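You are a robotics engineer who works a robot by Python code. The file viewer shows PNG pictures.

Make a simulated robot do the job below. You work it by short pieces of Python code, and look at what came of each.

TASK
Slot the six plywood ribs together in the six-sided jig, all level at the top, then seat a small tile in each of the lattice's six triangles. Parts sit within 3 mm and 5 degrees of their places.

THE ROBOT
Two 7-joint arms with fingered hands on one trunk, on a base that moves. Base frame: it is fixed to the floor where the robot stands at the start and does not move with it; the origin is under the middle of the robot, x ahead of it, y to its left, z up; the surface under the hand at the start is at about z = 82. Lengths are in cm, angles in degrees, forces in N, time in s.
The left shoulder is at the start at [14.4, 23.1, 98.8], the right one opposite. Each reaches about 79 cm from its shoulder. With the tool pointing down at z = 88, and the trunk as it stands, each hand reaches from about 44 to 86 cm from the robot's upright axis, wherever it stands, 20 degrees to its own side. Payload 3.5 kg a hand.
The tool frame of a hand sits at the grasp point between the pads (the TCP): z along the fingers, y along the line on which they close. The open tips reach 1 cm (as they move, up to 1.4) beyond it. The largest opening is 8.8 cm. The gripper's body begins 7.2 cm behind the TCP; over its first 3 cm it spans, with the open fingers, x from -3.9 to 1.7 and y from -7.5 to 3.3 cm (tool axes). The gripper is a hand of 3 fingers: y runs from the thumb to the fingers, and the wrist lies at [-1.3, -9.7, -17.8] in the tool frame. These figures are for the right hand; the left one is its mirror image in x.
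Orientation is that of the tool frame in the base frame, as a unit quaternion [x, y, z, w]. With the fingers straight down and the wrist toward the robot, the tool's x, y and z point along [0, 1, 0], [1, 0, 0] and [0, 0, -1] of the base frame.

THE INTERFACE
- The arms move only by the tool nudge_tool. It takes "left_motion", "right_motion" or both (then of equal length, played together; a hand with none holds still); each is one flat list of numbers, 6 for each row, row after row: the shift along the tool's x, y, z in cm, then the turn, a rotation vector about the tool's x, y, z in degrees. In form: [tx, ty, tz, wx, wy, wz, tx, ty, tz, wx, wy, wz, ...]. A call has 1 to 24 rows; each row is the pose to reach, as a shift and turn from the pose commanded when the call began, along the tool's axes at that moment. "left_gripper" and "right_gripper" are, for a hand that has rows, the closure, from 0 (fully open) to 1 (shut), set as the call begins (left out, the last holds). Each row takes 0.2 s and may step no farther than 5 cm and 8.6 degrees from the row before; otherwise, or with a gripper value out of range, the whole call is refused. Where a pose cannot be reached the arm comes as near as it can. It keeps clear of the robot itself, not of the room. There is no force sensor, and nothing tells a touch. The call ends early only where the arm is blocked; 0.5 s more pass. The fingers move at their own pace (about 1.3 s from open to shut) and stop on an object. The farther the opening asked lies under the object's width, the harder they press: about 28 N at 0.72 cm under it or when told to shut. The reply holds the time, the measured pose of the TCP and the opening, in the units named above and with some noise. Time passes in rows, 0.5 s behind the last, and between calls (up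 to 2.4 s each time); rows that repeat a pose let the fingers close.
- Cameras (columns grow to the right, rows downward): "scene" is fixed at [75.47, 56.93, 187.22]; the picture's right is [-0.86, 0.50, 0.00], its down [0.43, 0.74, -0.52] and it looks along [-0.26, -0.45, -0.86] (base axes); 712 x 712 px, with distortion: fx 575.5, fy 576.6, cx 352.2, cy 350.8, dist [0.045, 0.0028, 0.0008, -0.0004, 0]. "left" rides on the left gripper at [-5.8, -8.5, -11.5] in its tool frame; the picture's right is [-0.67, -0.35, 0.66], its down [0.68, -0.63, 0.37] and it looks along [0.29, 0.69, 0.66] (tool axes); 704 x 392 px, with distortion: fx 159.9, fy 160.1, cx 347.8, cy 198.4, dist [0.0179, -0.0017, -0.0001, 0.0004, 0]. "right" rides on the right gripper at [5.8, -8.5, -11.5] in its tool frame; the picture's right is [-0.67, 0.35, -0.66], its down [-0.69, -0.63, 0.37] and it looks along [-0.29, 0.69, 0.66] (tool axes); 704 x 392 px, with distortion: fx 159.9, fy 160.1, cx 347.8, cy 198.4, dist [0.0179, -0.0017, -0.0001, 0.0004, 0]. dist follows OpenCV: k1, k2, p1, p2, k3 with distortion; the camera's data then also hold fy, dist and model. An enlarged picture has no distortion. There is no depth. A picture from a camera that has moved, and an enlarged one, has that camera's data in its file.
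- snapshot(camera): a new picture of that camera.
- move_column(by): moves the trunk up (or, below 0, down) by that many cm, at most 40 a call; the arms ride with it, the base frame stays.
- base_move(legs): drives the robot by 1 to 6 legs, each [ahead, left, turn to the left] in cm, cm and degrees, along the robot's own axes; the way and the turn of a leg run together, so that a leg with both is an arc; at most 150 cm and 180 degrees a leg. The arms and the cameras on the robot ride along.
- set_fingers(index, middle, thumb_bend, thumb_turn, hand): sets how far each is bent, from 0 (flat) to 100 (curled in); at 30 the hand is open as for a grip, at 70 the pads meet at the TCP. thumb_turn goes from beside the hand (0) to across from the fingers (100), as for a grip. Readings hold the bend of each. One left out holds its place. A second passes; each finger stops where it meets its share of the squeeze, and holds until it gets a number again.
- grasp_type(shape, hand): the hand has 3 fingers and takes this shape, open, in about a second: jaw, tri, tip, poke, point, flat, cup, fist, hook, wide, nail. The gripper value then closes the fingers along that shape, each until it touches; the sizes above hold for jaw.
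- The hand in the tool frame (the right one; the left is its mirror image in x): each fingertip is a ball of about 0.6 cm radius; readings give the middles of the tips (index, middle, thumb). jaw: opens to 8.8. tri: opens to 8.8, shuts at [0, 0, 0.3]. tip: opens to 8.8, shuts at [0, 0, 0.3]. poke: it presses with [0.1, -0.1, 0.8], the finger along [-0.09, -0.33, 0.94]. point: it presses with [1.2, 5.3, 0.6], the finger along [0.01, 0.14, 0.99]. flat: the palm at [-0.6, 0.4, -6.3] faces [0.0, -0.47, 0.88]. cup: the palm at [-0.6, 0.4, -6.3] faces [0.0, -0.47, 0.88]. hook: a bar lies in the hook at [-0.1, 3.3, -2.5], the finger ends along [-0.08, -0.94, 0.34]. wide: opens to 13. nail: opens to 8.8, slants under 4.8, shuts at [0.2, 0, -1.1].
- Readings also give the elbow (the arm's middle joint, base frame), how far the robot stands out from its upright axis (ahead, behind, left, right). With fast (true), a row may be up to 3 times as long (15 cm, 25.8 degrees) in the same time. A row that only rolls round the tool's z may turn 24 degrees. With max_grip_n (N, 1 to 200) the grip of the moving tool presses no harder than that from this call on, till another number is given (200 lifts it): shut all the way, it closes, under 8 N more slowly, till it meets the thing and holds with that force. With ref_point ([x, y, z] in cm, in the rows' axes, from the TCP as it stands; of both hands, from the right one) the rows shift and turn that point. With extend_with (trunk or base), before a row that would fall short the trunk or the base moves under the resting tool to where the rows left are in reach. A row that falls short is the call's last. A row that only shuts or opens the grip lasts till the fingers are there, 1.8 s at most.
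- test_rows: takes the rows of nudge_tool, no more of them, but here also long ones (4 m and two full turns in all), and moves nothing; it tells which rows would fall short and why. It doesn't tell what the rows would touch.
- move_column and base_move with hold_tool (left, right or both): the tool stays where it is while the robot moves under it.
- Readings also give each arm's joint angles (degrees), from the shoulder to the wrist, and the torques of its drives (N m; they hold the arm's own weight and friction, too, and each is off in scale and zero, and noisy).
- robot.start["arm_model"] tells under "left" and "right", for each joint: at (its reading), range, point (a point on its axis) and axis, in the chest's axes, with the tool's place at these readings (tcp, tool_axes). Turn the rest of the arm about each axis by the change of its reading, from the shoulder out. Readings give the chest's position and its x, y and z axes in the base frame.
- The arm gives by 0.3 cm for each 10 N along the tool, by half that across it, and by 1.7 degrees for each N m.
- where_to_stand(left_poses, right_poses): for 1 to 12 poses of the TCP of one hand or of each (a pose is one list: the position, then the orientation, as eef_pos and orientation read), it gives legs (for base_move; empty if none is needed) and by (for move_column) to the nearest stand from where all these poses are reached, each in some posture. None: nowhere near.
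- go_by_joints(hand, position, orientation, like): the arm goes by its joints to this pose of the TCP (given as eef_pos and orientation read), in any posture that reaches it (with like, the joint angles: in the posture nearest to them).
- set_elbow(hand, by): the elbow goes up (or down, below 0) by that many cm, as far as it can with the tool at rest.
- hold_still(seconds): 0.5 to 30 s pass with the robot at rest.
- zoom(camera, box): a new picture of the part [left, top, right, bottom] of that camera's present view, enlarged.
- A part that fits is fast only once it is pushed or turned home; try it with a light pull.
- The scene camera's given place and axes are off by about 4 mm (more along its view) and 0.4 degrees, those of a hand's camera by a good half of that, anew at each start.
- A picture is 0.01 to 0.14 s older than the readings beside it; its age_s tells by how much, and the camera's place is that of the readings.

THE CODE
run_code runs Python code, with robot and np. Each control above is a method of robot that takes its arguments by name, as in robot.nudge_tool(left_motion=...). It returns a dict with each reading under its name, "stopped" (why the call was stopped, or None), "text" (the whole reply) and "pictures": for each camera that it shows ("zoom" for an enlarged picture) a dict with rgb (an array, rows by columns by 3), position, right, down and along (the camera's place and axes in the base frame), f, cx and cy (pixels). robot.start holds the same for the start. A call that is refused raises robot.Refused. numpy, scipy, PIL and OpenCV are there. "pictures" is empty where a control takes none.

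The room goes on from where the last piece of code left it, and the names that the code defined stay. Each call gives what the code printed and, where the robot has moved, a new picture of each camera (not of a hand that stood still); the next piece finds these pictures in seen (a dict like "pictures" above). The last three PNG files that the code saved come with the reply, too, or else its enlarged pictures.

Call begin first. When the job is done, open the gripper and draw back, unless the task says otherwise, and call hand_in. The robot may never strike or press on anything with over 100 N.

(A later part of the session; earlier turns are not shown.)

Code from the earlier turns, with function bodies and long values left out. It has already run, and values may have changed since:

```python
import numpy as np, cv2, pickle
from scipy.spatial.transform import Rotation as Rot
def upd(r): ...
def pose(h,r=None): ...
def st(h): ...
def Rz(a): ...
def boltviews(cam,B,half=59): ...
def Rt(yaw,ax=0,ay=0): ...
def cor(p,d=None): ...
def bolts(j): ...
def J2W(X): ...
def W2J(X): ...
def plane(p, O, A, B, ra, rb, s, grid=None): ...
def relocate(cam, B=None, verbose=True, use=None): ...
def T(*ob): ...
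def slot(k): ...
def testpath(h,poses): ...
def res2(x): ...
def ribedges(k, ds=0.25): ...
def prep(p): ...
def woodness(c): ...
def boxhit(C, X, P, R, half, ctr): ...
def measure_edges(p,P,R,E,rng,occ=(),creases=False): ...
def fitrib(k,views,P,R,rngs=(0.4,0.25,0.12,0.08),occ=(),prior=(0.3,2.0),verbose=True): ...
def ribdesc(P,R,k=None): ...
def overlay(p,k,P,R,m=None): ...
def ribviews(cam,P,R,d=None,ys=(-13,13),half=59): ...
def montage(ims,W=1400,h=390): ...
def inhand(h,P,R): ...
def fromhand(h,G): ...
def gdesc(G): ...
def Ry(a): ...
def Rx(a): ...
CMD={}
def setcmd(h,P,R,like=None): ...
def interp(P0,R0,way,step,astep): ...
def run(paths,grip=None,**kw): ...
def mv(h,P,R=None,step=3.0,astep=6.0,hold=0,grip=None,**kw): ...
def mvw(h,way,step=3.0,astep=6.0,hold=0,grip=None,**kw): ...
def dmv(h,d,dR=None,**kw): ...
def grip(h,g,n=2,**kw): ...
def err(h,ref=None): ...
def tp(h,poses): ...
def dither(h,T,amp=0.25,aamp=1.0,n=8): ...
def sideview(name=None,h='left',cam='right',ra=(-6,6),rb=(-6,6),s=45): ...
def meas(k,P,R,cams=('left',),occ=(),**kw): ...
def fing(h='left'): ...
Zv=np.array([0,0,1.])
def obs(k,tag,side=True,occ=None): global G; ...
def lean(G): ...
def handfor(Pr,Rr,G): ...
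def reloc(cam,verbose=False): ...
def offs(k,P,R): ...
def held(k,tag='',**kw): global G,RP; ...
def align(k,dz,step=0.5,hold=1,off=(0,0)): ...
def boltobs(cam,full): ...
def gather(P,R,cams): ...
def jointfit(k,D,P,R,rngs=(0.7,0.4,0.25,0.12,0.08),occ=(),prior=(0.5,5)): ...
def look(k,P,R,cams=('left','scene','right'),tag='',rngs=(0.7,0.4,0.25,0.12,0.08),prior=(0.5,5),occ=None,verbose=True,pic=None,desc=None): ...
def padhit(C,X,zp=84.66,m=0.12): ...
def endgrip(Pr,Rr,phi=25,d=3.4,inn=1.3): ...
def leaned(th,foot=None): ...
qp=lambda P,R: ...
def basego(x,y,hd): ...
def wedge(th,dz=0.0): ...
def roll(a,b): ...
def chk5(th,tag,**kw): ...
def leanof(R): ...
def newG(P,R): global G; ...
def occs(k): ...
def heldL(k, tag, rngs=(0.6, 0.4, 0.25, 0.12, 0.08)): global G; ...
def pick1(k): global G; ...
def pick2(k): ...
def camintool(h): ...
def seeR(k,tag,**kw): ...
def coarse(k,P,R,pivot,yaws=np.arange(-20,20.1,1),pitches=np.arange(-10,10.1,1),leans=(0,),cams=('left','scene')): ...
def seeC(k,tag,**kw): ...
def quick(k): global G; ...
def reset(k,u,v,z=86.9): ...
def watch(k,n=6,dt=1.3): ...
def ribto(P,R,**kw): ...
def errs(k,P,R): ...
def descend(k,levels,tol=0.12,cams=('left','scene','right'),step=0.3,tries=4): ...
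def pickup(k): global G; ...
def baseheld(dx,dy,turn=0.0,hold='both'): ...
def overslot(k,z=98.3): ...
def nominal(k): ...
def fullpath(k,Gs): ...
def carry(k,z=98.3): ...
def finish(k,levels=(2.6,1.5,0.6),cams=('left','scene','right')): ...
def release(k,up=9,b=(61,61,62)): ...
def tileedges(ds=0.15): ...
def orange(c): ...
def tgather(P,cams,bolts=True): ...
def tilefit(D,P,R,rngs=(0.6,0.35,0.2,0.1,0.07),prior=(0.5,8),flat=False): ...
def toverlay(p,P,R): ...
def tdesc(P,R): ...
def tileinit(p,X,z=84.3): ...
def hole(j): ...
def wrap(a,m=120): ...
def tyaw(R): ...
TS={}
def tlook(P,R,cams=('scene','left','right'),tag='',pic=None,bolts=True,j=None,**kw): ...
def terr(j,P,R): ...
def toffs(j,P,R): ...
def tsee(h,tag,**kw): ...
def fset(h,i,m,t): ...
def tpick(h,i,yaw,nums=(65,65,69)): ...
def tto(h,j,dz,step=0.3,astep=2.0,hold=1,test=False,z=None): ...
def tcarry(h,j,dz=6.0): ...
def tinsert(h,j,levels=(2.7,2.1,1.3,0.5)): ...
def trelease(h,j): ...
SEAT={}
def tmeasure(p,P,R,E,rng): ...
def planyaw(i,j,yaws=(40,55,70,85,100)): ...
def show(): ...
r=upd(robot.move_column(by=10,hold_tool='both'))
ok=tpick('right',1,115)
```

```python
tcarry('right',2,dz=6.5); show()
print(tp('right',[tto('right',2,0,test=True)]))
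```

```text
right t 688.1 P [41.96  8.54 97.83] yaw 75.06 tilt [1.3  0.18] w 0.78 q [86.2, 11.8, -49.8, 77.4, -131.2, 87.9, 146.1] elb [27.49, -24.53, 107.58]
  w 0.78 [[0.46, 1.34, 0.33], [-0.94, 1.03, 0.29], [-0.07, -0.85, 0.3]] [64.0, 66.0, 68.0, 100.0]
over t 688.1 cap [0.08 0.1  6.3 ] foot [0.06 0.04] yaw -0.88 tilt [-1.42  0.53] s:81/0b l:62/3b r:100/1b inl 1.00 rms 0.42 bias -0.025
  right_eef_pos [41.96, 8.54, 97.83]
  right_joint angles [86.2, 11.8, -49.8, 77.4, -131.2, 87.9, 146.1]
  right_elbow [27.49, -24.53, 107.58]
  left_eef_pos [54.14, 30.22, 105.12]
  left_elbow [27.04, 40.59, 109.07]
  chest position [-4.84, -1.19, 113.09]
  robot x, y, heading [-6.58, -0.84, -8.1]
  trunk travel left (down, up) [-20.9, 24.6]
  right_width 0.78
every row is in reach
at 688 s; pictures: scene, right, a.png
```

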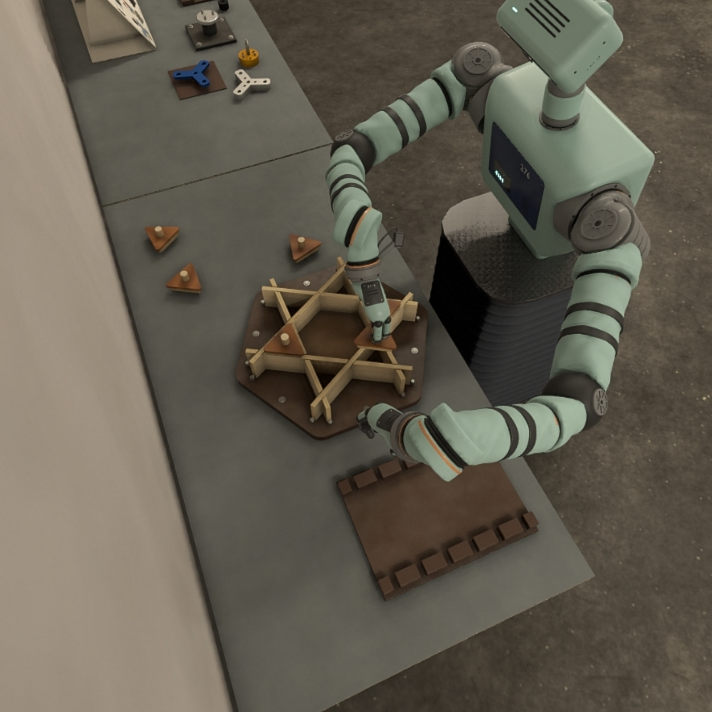

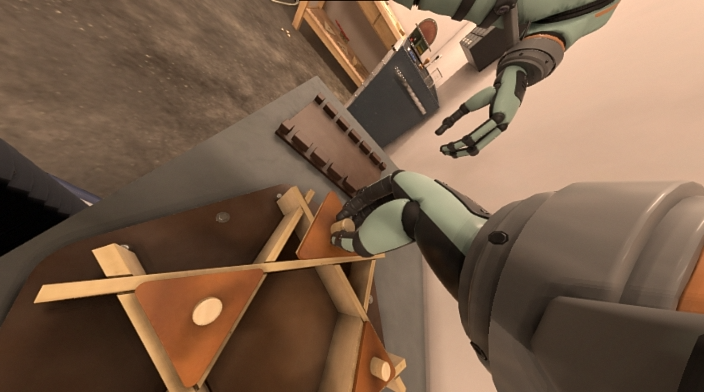

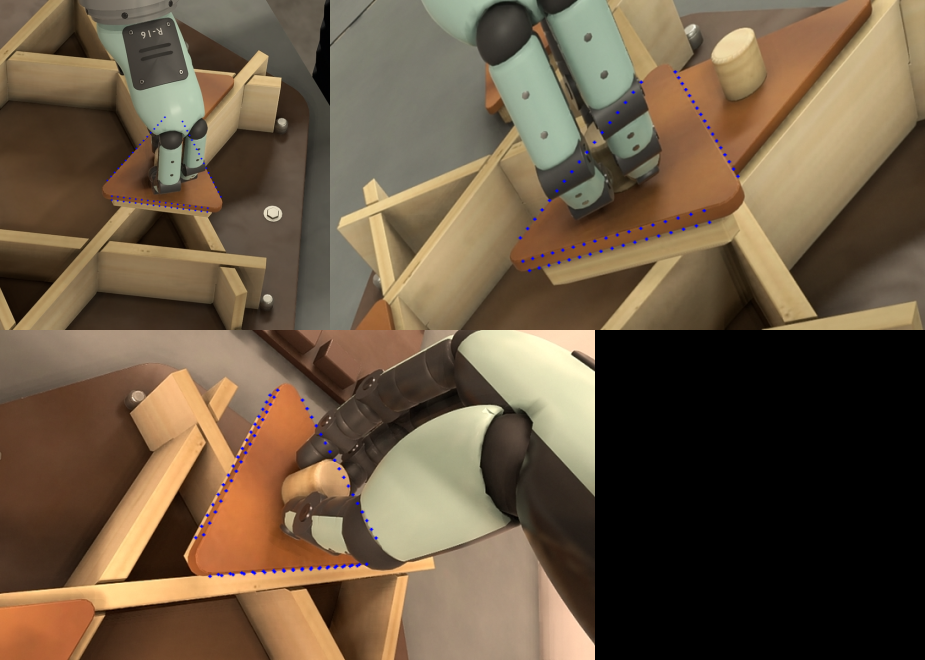

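```python
tto('right',2,3.6,step=0.6); tsee('right','3.6',j=2)
ok=tinsert('right',2,levels=(2.6,2.0,1.2,0.5)); print(ok); show()
```

```text
3.6 t 689.3 cap [ 0.08 -0.1   3.72] foot [ 0.09 -0.1 ] yaw -0.07 tilt [-0.02 -0.31] s:75/0b l:78/3b r:100/1b inl 1.00 rms 0.29 bias -0.027
2.6 t 690.1 cap [-0.14  0.02  2.52] foot [-0.14  0.02] yaw -0.03 tilt [-0.01 -0.04] s:72/0b l:88/3b r:99/1b inl 1.00 rms 0.41 bias -0.027
2.6 t 690.8 cap [0.04 0.01 2.63] foot [0.05 0.02] yaw 0.04 tilt [ 0.11 -0.14] s:72/0b l:87/3b r:100/1b inl 1.00 rms 0.40 bias -0.026
2.0 t 691.7 cap [-0.02 -0.05  1.78] foot [0.08 0.14] yaw -0.47 tilt [ 4.76 -2.64] s:72/0b l:94/3b r:100/1b inl 0.90 rms 1.17 bias -0.010
2.0 t 692.6 cap [-0.03  0.    1.99] foot [-0.03  0.02] yaw -0.45 tilt [ 0.5  -0.12] s:77/0b l:92/3b r:100/1b inl 0.94 rms 1.09 bias -0.008
1.2 t 694.1 cap [0.06 0.1  1.25] foot [ 0.02 -0.02] yaw 1.12 tilt [-3.11  1.08] s:79/0b l:100/3b r:99/1b inl 0.97 rms 0.76 bias -0.018
1.2 t 695.1 cap [ 0.02 -0.09  1.18] foot [-0.06 -0.04] yaw 0.07 tilt [1.11 2.15] s:72/0b l:96/3b r:94/1b inl 0.99 rms 0.75 bias -0.019
1.2 t 696.2 cap [ 0.1  -0.04  1.22] foot [-0.08 -0.08] yaw 0.11 tilt [-0.94  4.8 ] s:77/0b l:99/3b r:94/1b inl 0.96 rms 0.70 bias -0.022
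HUNG
False
  right_eef_pos [41.94, 8.65, 92.84]
  right_joint angles [82.0, 10.7, -53.3, 77.1, -133.5, 84.0, 145.8]
  right_elbow [26.65, -24.89, 104.98]
  left_eef_pos [54.13, 30.24, 105.1]
  left_elbow [27.04, 40.59, 109.07]
  chest position [-4.74, -1.08, 113.12]
  robot x, y, heading [-6.58, -0.84, -8.1]
  trunk travel left (down, up) [-20.9, 24.6]
  right_width 0.7
at 696 s; pictures: scene, right, 4216_zoom.png, 4217_zoom.png, 4218_zoom.png
```

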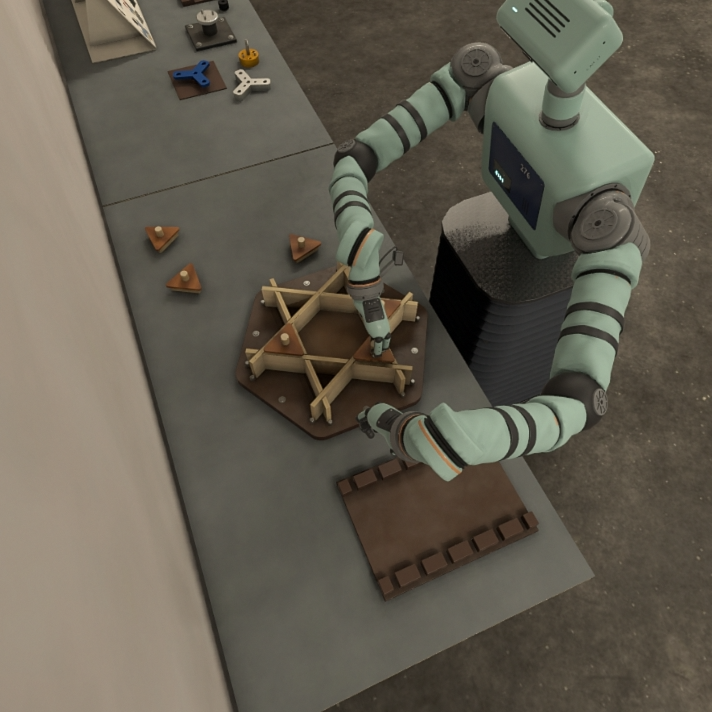

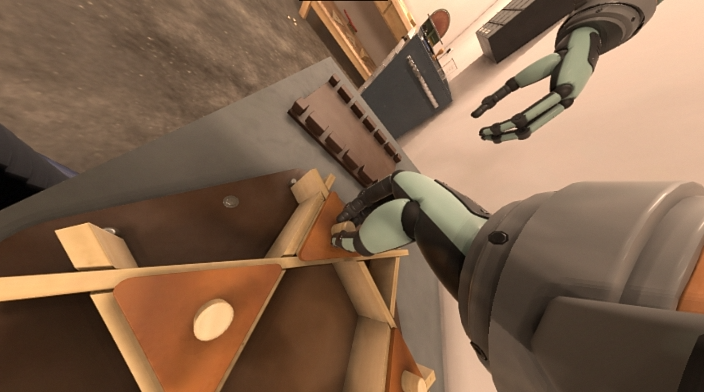

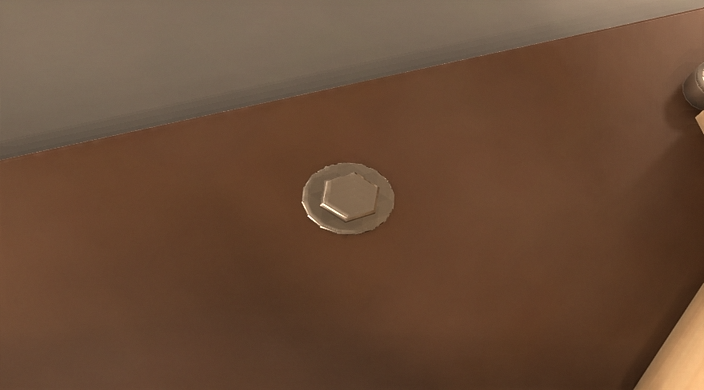

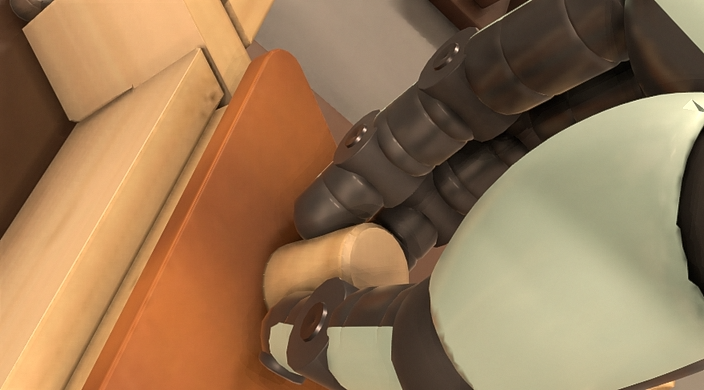

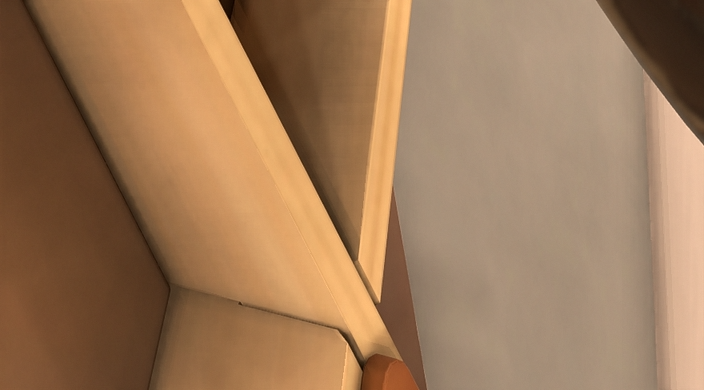

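```python
st('right'); fing('right')
G0=TS['G']
print('G',G0[0], np.degrees(Rot.from_matrix(G0[1]).as_rotvec()))
P,R=TS['P']
out=tlook(P,R,j=2,pic='a.png',tag='again')
c,y=hole(2)
out2=tlook(c+[0,0,1.2],Rz(tyaw(R)),j=2,pic='b.png',tag='flatinit')
```

```text
right t 696.2 P [41.94  8.65 92.84] yaw 75.61 tilt [ 2.64 -1.03] w 0.7 q [82.0, 10.7, -53.3, 77.1, -133.5, 84.0, 145.8] elb [26.65, -24.89, 104.98]
  w 0.7 [[0.34, 1.13, 0.35], [-0.92, 1.25, 0.52], [-0.25, -0.98, 0.3]] [65.0, 63.0, 69.0, 100.0]
G [-0.354  0.399  1.511] [ -10.713 -174.247    1.443]
again t 696.2 cap [ 0.1  -0.04  1.22] foot [-0.09 -0.08] yaw 0.06 tilt [-0.97  4.95] s:76/0b l:99/3b r:96/1b inl 0.95 rms 0.75 bias -0.022
flatinit t 696.2 cap [ 0.1  -0.04  1.22] foot [-0.08 -0.08] yaw 0.11 tilt [-0.91  4.77] s:79/0b l:100/3b r:97/1b inl 0.95 rms 0.75 bias -0.022
at 696 s; pictures: a.png, b.png
```

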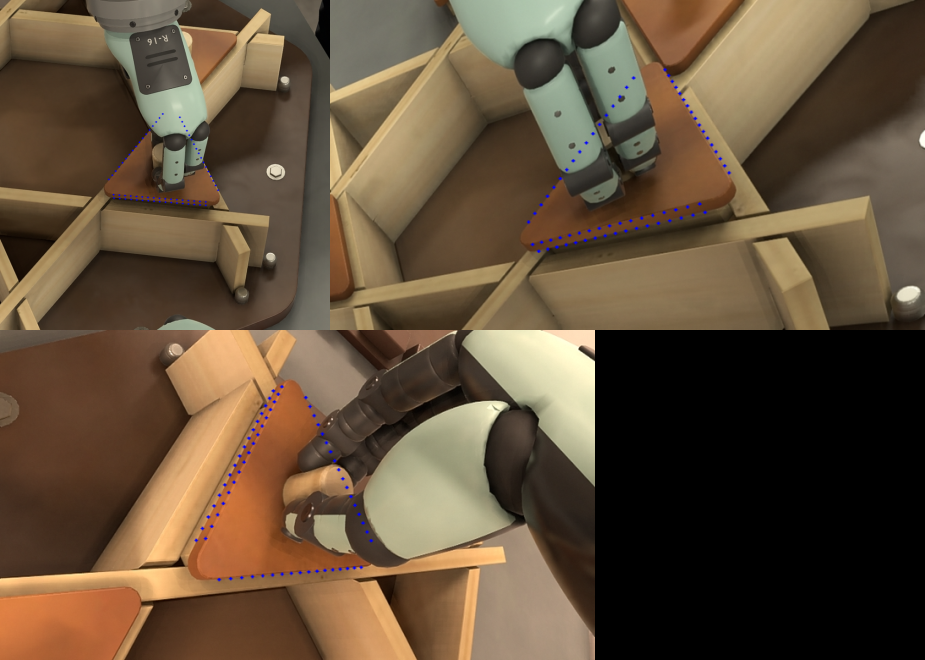

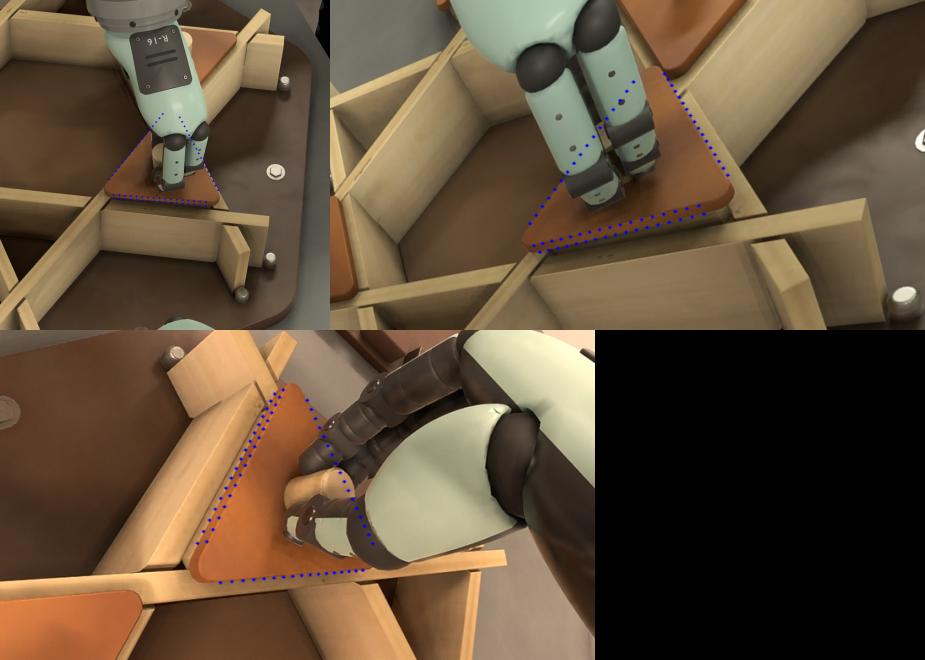

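```python
dmv('right',Zv*1.8,step=0.3,hold=1); st('right'); fing('right')
tsee('right','up',j=2,pic='a.png',rngs=(0.6,0.4,0.25,0.15,0.08),prior=(0.5,12))
```

```text
right t 697.7 P [41.91  8.65 94.59] yaw 75.72 tilt [ 2.76 -1.04] w 0.55 q [83.9, 11.2, -52.5, 77.4, -132.7, 85.6, 146.0] elb [27.05, -24.84, 106.36]
  w 0.55 [[0.5, 1.12, 0.17], [-1.09, 1.25, 0.35], [-0.21, -0.86, 0.26]] [67.0, 62.0, 69.0, 100.0]
up t 697.7 cap [ 0.2  -0.02  2.97] foot [ 0.07 -0.04] yaw -4.88 tilt [-0.55  3.48] s:78/0b l:89/3b r:97/1b inl 1.00 rms 0.51 bias -0.027
at 698 s; pictures: scene, right, a.png
```

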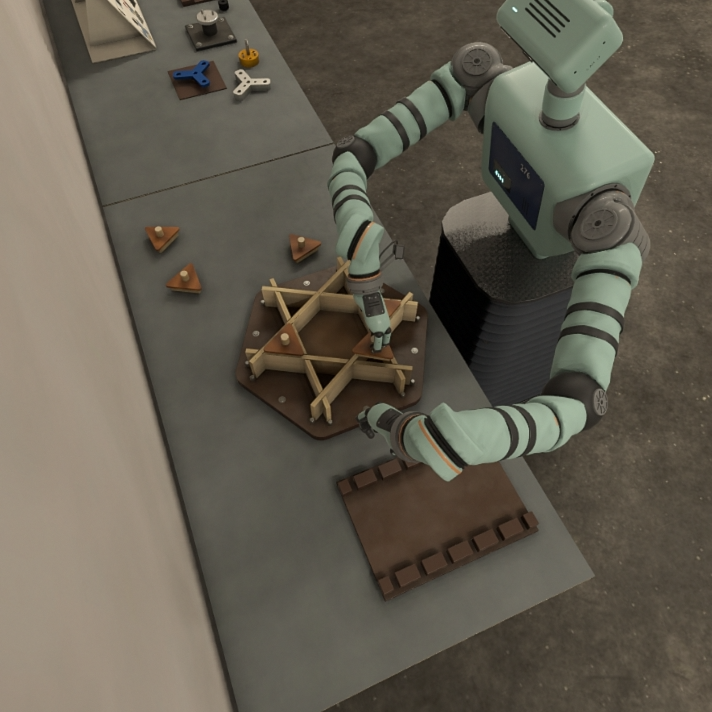

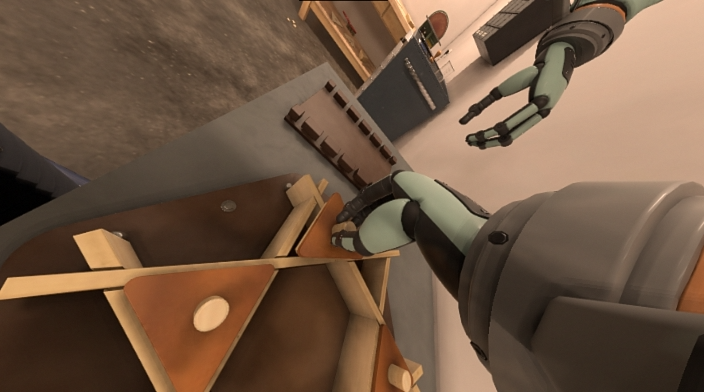

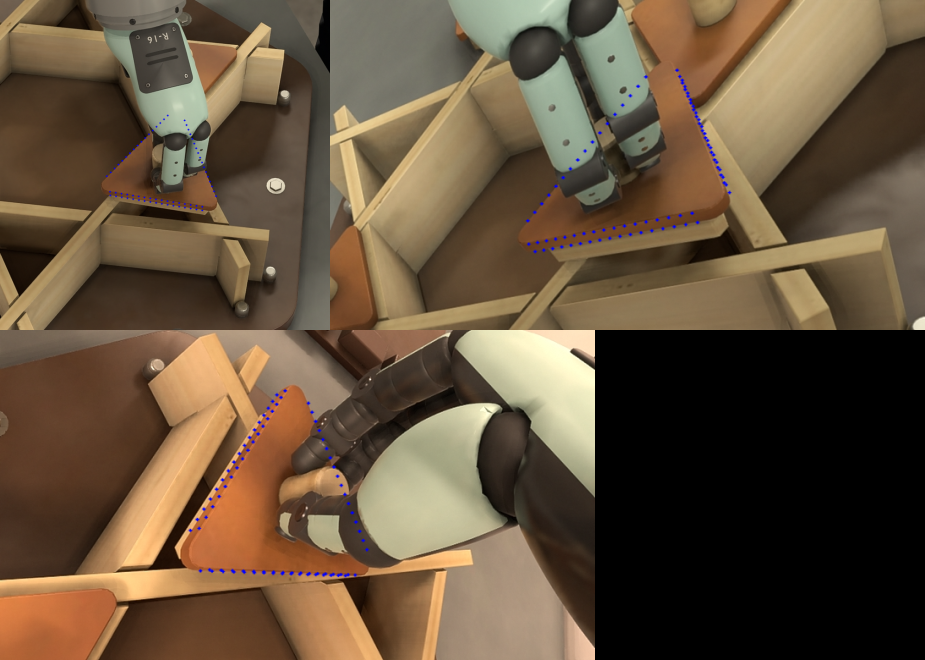

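```python
for k in range(3):
    tto('right',2,2.6,step=0.25,astep=1.5,hold=2); tsee('right','2.6',j=2,pic='a.png'); fing('right')
st('right')
```

```text
2.6 t 699.0 cap [ 0.03 -0.03  2.6 ] foot [-0.01 -0.09] yaw -2.57 tilt [-1.62  1.01] s:76/0b l:92/3b r:91/1b inl 0.98 rms 0.49 bias -0.028
  w 0.54 [[0.5, 1.12, 0.17], [-1.09, 1.25, 0.35], [-0.09, -0.91, 0.31]] [67.0, 62.0, 69.0, 100.0]
2.6 t 700.1 cap [-0.    0.07  2.69] foot [-0.01  0.08] yaw 0.10 tilt [0.26 0.18] s:71/0b l:93/3b r:92/1b inl 1.00 rms 0.36 bias -0.022
  w 0.54 [[0.5, 1.12, 0.17], [-1.09, 1.25, 0.35], [-0.09, -0.91, 0.31]] [67.0, 62.0, 69.0, 100.0]
2.6 t 700.8 cap [-0.09 -0.06  2.61] foot [-0.1  -0.05] yaw 0.08 tilt [0.17 0.18] s:71/0b l:95/3b r:89/1b inl 0.98 rms 0.46 bias -0.026
  w 0.54 [[0.5, 1.12, 0.17], [-1.09, 1.25, 0.35], [-0.09, -0.91, 0.31]] [67.0, 62.0, 69.0, 100.0]
right t 700.8 P [41.63  8.48 94.27] yaw 82.78 tilt [-0.32 -5.15] w 0.54 q [81.3, 12.7, -52.3, 80.9, -131.1, 82.2, 139.2] elb [26.62, -25.98, 105.08]
at 701 s; pictures: scene, right, a.png
```

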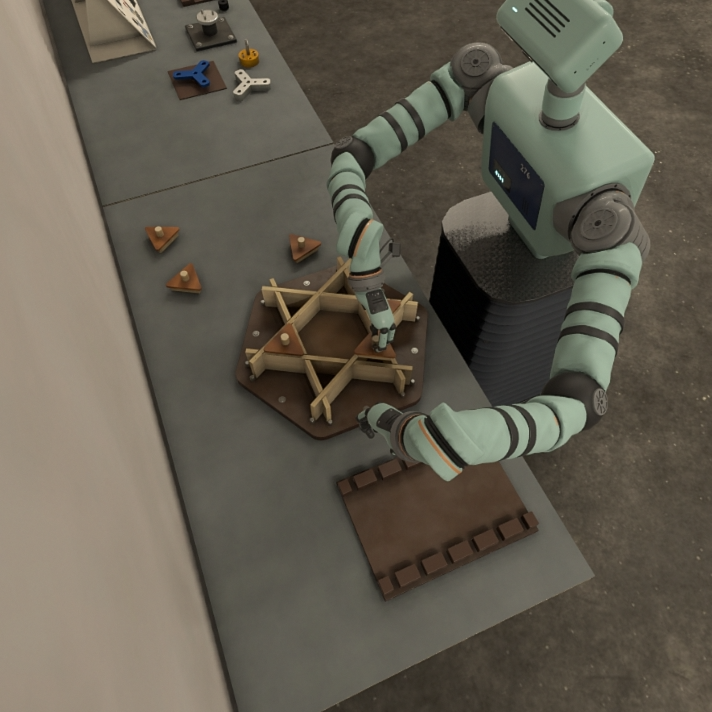

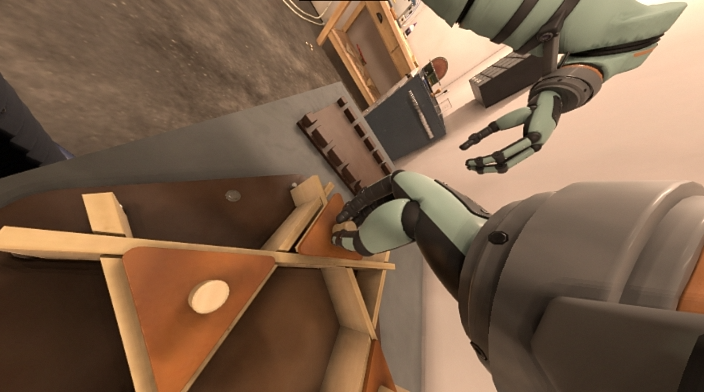

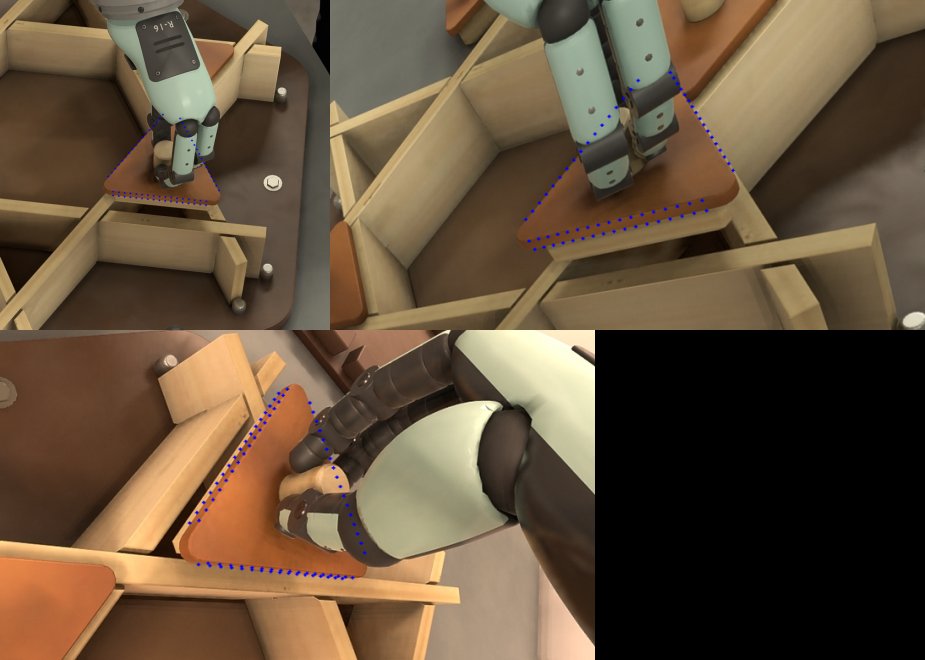

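```python
print({j:np.round(SEAT[j][0]-hole(j)[0],2) for j in SEAT})
dmv('right',np.array([0.13,0.12,-0.3]),step=0.2,hold=1); tsee('right','2.3',j=2)
dmv('right',np.array([0,0,-1.0]),step=0.2,hold=1); tsee('right','1.3',j=2,pic='a.png'); fing('right'); st('right')
```

```text
{0: array([0.02, 0.08, 0.03]), 3: array([0.09, 0.12, 0.05])}
2.3 t 701.5 cap [0.03 0.1  2.34] foot [0.02 0.11] yaw 0.15 tilt [0.21 0.22] s:72/0b l:98/3b r:90/1b inl 0.99 rms 0.44 bias -0.024
1.3 t 702.9 cap [0.06 0.06 1.27] foot [0.06 0.07] yaw 0.28 tilt [0.32 0.2 ] s:71/0b l:93/3b r:95/1b inl 1.00 rms 0.66 bias -0.019
  w 0.54 [[0.5, 1.12, 0.17], [-1.09, 1.25, 0.35], [-0.09, -0.91, 0.31]] [67.0, 62.0, 69.0, 100.0]
right t 702.9 P [41.64  8.63 92.76] yaw 82.78 tilt [-0.32 -5.15] w 0.54 q [80.1, 12.1, -52.9, 79.9, -131.5, 80.9, 138.7] elb [26.39, -25.94, 104.47]
at 703 s; pictures: scene, right, a.png
```

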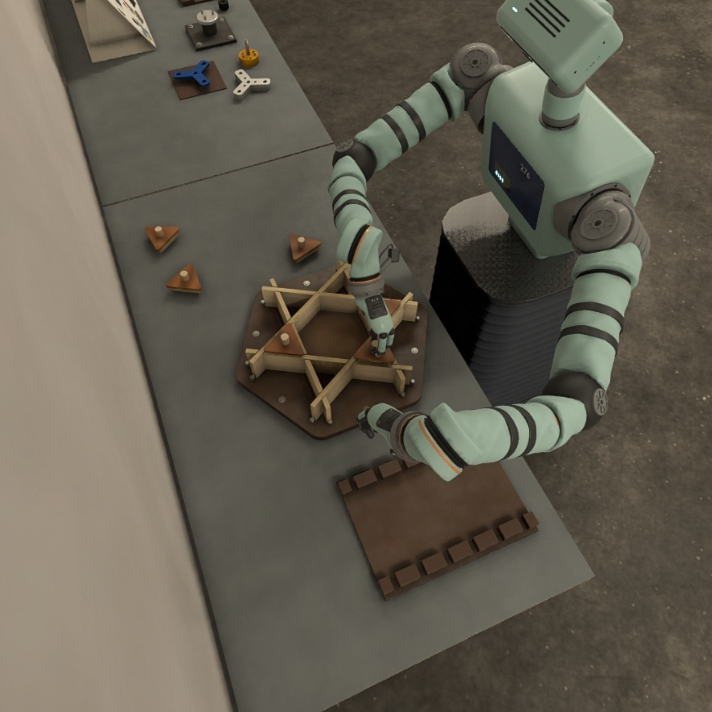

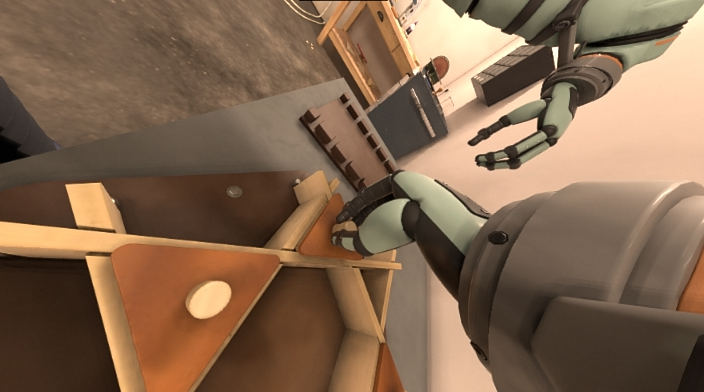

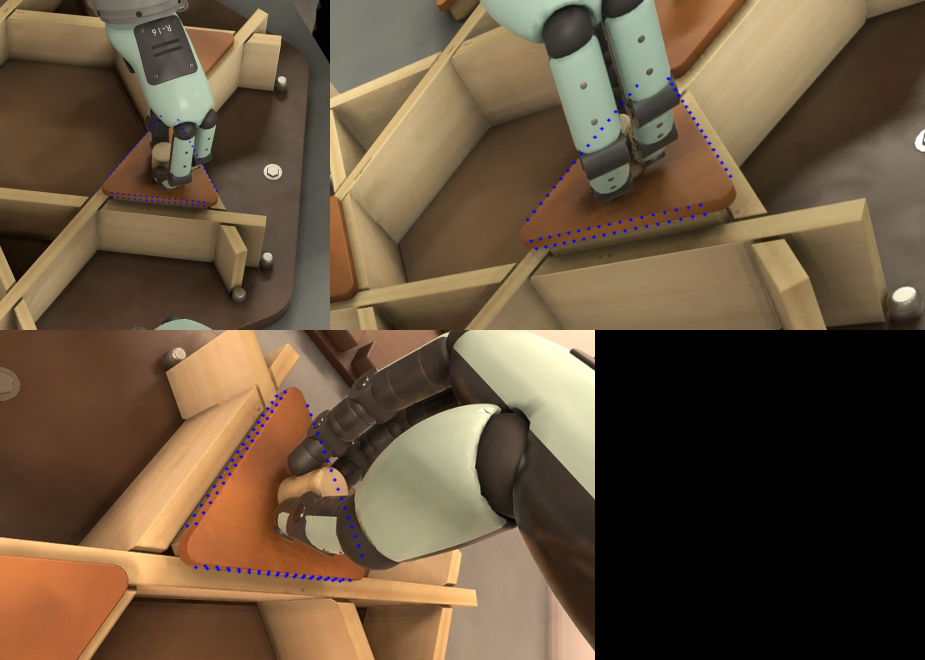

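```python
dmv('right',np.array([0,0,-0.7]),step=0.2,hold=1); tsee('right','0.6',j=2)
dz=TS['P'][0][2]-hole(2)[0][2]; print(dz)
if dz<0.8:
    dmv('right',np.array([0,0,-dz-0.06]),step=0.2,hold=1); tsee('right','0',j=2,pic='a.png'); fing('right'); st('right')
```

```text
0.6 t 704.0 cap [0.06 0.06 0.57] foot [0.02 0.05] yaw 0.09 tilt [-0.27  1.01] s:94/0b l:95/3b r:97/1b inl 1.00 rms 0.40 bias -0.018
0.570089596224733
0 t 705.5 cap [0.04 0.08 0.04] foot [0.04 0.08] yaw 0.07 tilt [0.06 0.06] s:83/0b l:55/3b r:97/1b inl 0.97 rms 0.71 bias -0.019
  w 0.85 [[0.55, 1.32, 0.37], [-0.91, 1.22, 0.31], [-0.17, -1.0, 0.28]] [62.0, 63.0, 69.0, 100.0]
right t 705.5 P [41.75  8.72 91.67] yaw 82.78 tilt [-0.22 -5.27] w 0.85 q [78.9, 11.6, -53.5, 79.1, -131.8, 79.6, 138.2] elb [26.06, -25.69, 103.69]
at 705 s; pictures: scene, right, a.png
```

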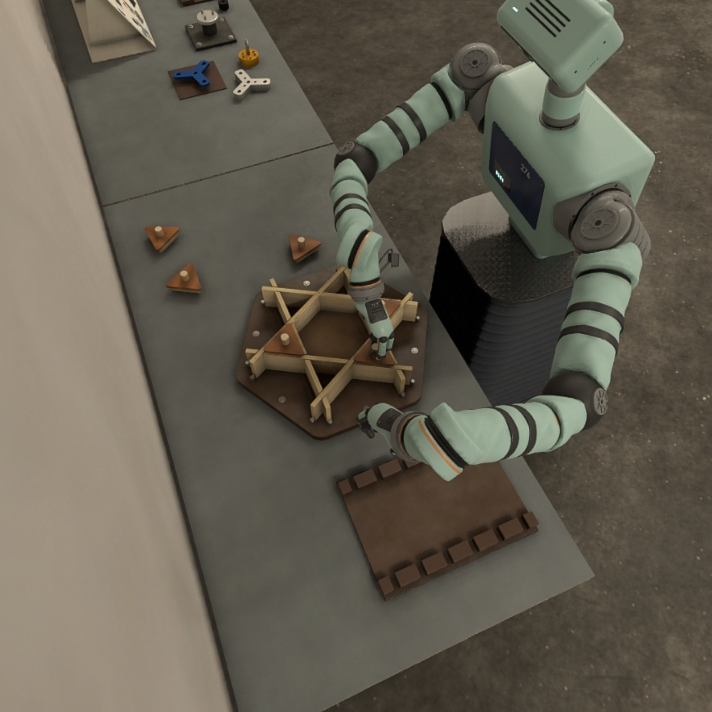

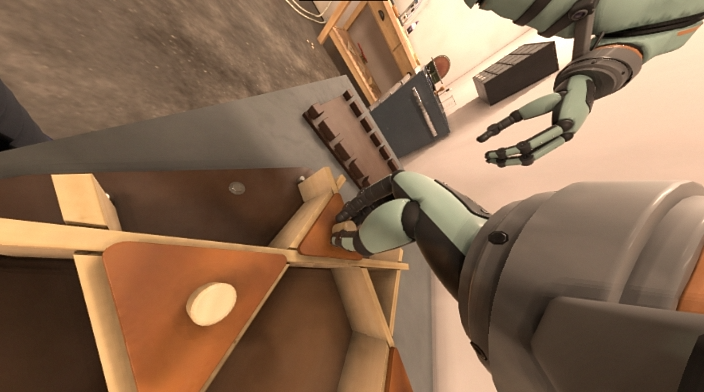

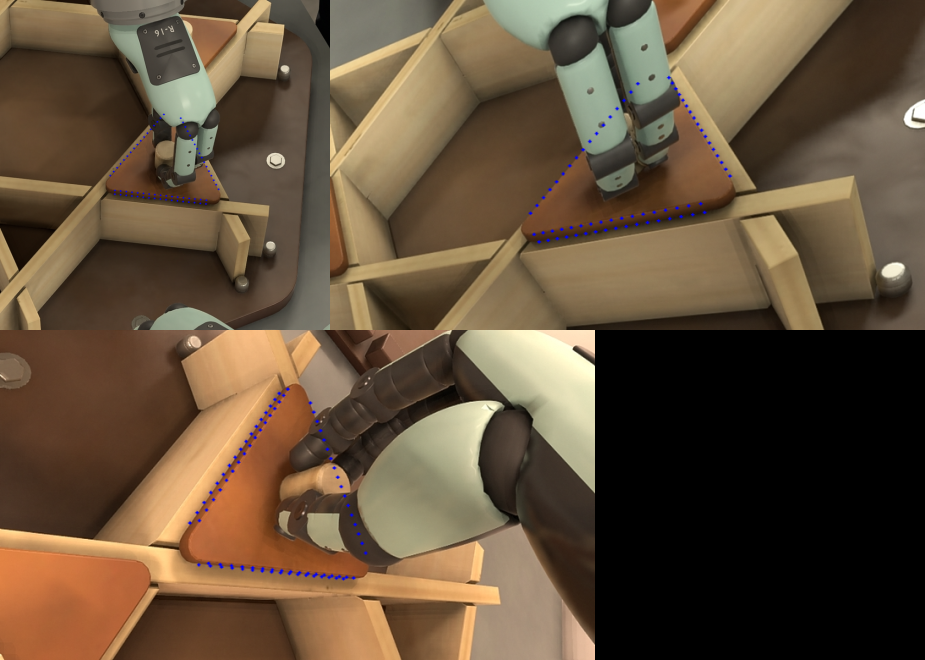

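```python
trelease('right',2); show()
print({j:np.round(SEAT[j][0]-hole(j)[0],2) for j in SEAT})
def tinsert2(h,j,off=np.array([0.05,0.07,0])):
    c=hole(j)[0]
    tto(h,j,3.4,step=0.6); tsee(h,'3.4',j=j)
    for k in range(4):
        tto(h,j,2.7,step=0.25,astep=1.5,hold=2); tsee(h,'2.7',j=j)
        P,R=TS['P']; tl=np.degrees(np.arccos(min(1,R[2,2]))); ye=wrap(tyaw(R)-hole(j)[1])
        if tl<0.8 and abs(ye)<0.7 and np.abs((P-c)[:2]).max()<0.2: break
    else:
        print('not steady'); return False
    d=c+off-TS['P'][0]; d[2]+=2.35
    dmv(h,d,step=0.2,hold=1); tsee(h,'2.35',j=j)
    e=(c+off-TS['P'][0]); 
    if np.abs(e[:2]).max()>0.08:
        dmv(h,np.r_[e[:2]*0.7,0],step=0.2,hold=1); tsee(h,'2.35',j=j)
    for lv in (1.3,0.6):
        dmv(h,np.array([0,0,c[2]+lv-TS['P'][0][2]]),step=0.2,hold=1); tsee(h,str(lv),j=j,pic='a.png')
        P,R=TS['P']; tl=np.degrees(np.arccos(min(1,R[2,2])))
        if tl>2.5 or P[2]-c[2]>lv+0.25: print('HUNG'); return False
    dmv(h,np.array([0,0,c[2]-0.05-TS['P'][0][2]]),step=0.2,hold=1); tsee(h,'0',j=j,pic='a.png')
    return TS['P'][0][2]-c[2]<0.15
planyaw(0,1,yaws=(40,48,55,62)); planyaw(0,4,yaws=(85,100,115))
```

```text
w 2.38 [[0.59, 1.29, 0.52], [-0.74, 2.12, 0.42], [-0.4, -2.37, 0.25]] [62.0, 56.0, 55.0, 100.0]
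free t 709.3 cap [-0.02 -0.06  0.02] foot [-0.03 -0.07] yaw 0.23 tilt [-0.4   0.05] s:108/0b l:78/3b r:128/2b inl 0.99 rms 0.49 bias -0.012
  right_eef_pos [41.82, 8.45, 99.59]
  right_joint angles [87.4, 13.7, -49.9, 80.1, -128.2, 86.5, 139.1]
  right_elbow [27.31, -25.48, 108.42]
  left_eef_pos [54.12, 30.24, 105.1]
  left_elbow [27.07, 40.48, 109.12]
  chest position [-4.76, -1.09, 113.12]
  robot x, y, heading [-6.58, -0.84, -8.1]
  trunk travel left (down, up) [-20.9, 24.6]
  right_width 2.87
{0: array([0.02, 0.08, 0.03]), 3: array([0.09, 0.12, 0.05]), 2: array([-0.02, -0.06,  0.02])}
0 1 turn 12 [(40, 'ok'), (48, 'ok'), (55, 'ok'), (62, 'ok')]
0 4 turn -48 [(85, 'ok'), (100, 'ok'), (115, 'ok')]
at 709 s; pictures: scene, right, a.png
```

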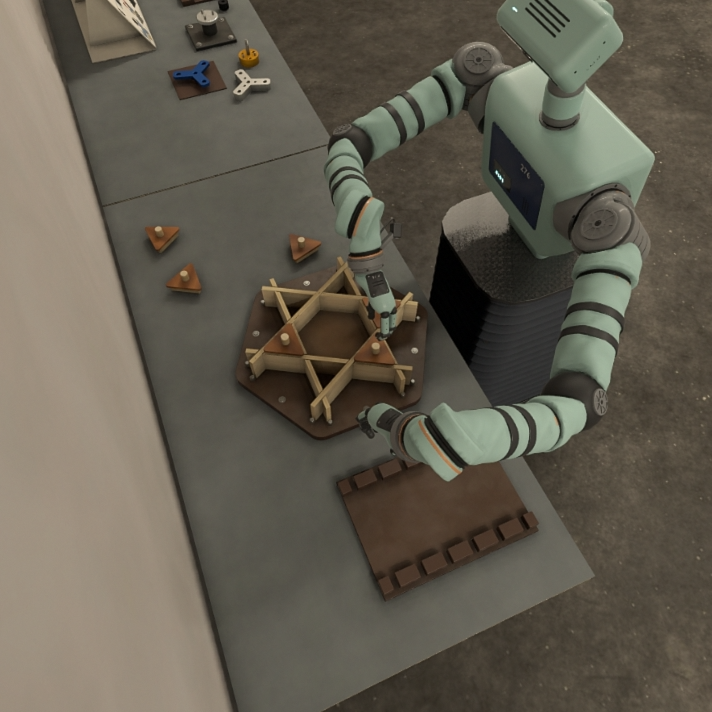

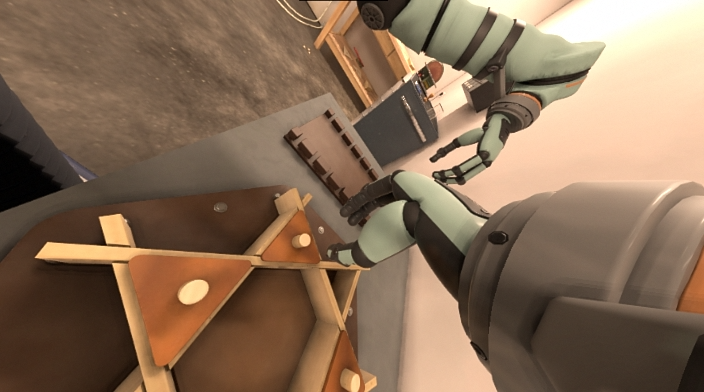

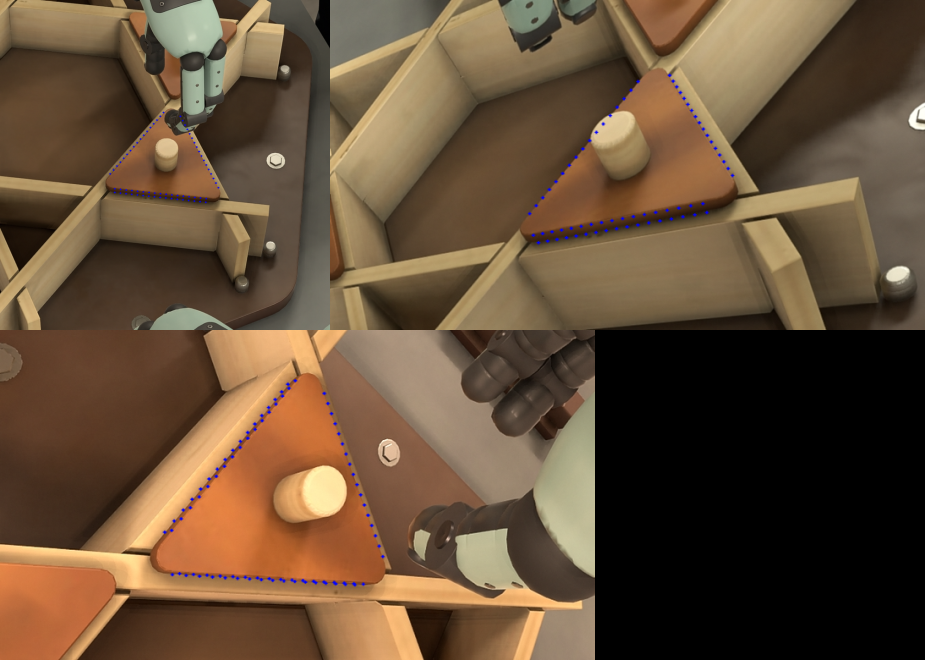

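```python
ok=tpick('right',0,52); print(ok); show()
```

```text
table t 714.6 P [ 39.52 -27.59  84.33] yaw 40.02 tilt [0. 0.] s:113/0b r:135/0b inl 1.00 rms 0.40 bias -0.024
  w 0.74 [[0.42, 1.23, 0.39], [-1.02, 1.06, 0.29], [-0.18, -0.94, 0.24]] [64.0, 66.0, 68.0, 100.0]
closed t 719.2 P [ 39.67 -27.42  84.4 ] yaw 37.27 tilt [-1.5  -0.13] s:100/0b l:71/0b r:92/0b inl 1.00 rms 0.47 bias -0.021
  w 0.74 [[0.42, 1.23, 0.39], [-1.02, 1.06, 0.29], [-0.18, -0.94, 0.24]] [64.0, 66.0, 68.0, 100.0]
up 1 t 721.6 P [ 39.72 -27.46  85.32] yaw 37.11 tilt [-1.96 -1.01] s:96/0b l:55/0b r:92/0b inl 1.00 rms 0.23 bias -0.022
in hand [-0.227  0.328  1.311]
True
  right_eef_pos [39.63, -27.7, 86.45]
  right_joint angles [41.9, 56.8, -29.4, 106.2, -124.6, 78.2, 138.7]
  right_elbow [9.54, -49.76, 99.82]
  left_eef_pos [54.05, 30.16, 105.02]
  left_elbow [27.07, 40.48, 109.12]
  chest position [-4.79, -1.2, 113.12]
  robot x, y, heading [-6.58, -0.84, -8.1]
  trunk travel left (down, up) [-20.9, 24.6]
  right_width 0.74
at 722 s; pictures: scene, right, a.png
```

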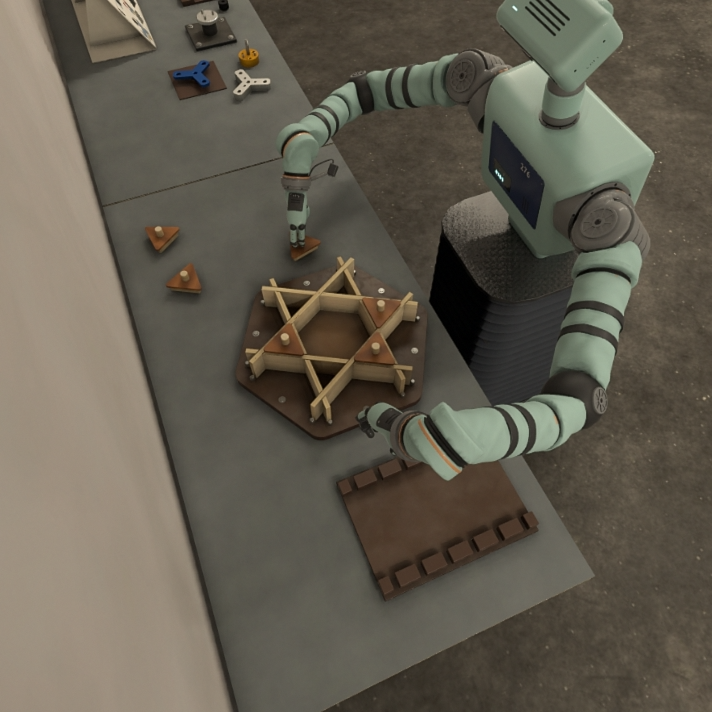

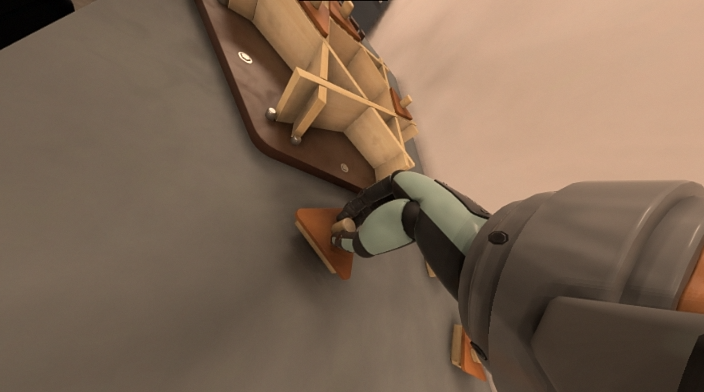

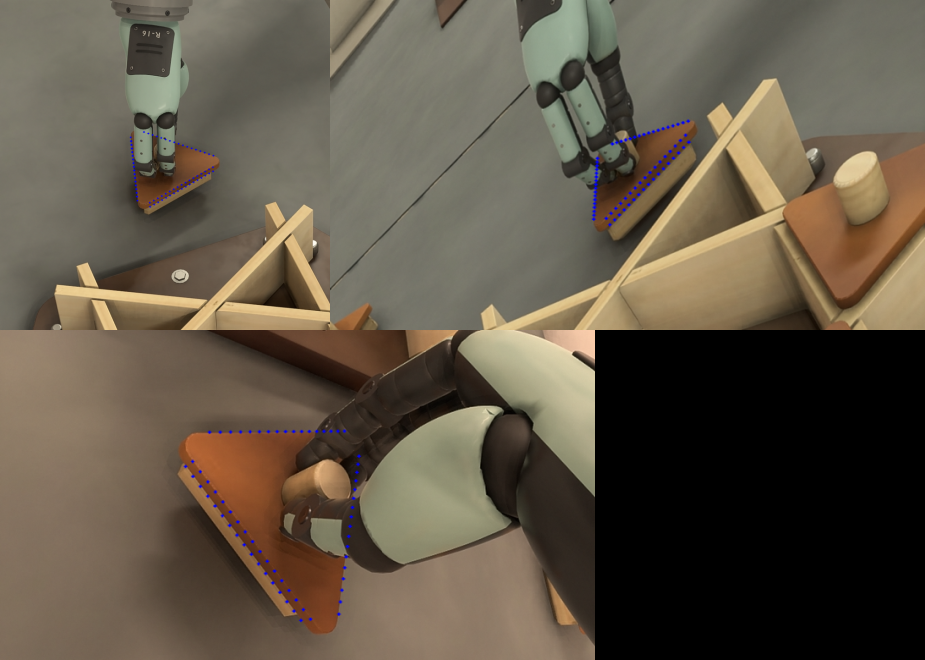

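```python
tcarry('right',1,dz=6.5); show()
print(tp('right',[tto('right',1,0,test=True)]))
```

```text
right t 730.4 P [52.2   7.14 98.02] yaw 66.92 tilt [-0.55  1.87] w 0.74 q [93.8, 4.8, -45.4, 43.9, -124.4, 81.2, 132.4] elb [27.22, -20.04, 111.0]
  w 0.74 [[0.42, 1.23, 0.39], [-1.02, 1.06, 0.29], [-0.18, -0.94, 0.24]] [64.0, 66.0, 68.0, 100.0]
over t 730.4 cap [ 0.01 -0.06  6.41] foot [ 0.01 -0.1 ] yaw -1.17 tilt [-1.01  0.12] s:108/0b l:82/3b r:92/2b inl 0.99 rms 0.45 bias -0.022
  right_eef_pos [52.2, 7.14, 98.02]
  right_joint angles [93.8, 4.8, -45.4, 43.9, -124.4, 81.2, 132.4]
  right_elbow [27.22, -20.04, 111.0]
  left_eef_pos [54.12, 30.17, 104.98]
  left_elbow [27.07, 40.48, 109.12]
  chest position [-4.72, -1.13, 113.23]
  robot x, y, heading [-6.58, -0.84, -8.1]
  trunk travel left (down, up) [-20.9, 24.6]
  right_width 0.74
every row is in reach
at 730 s; pictures: scene, right, a.png
```

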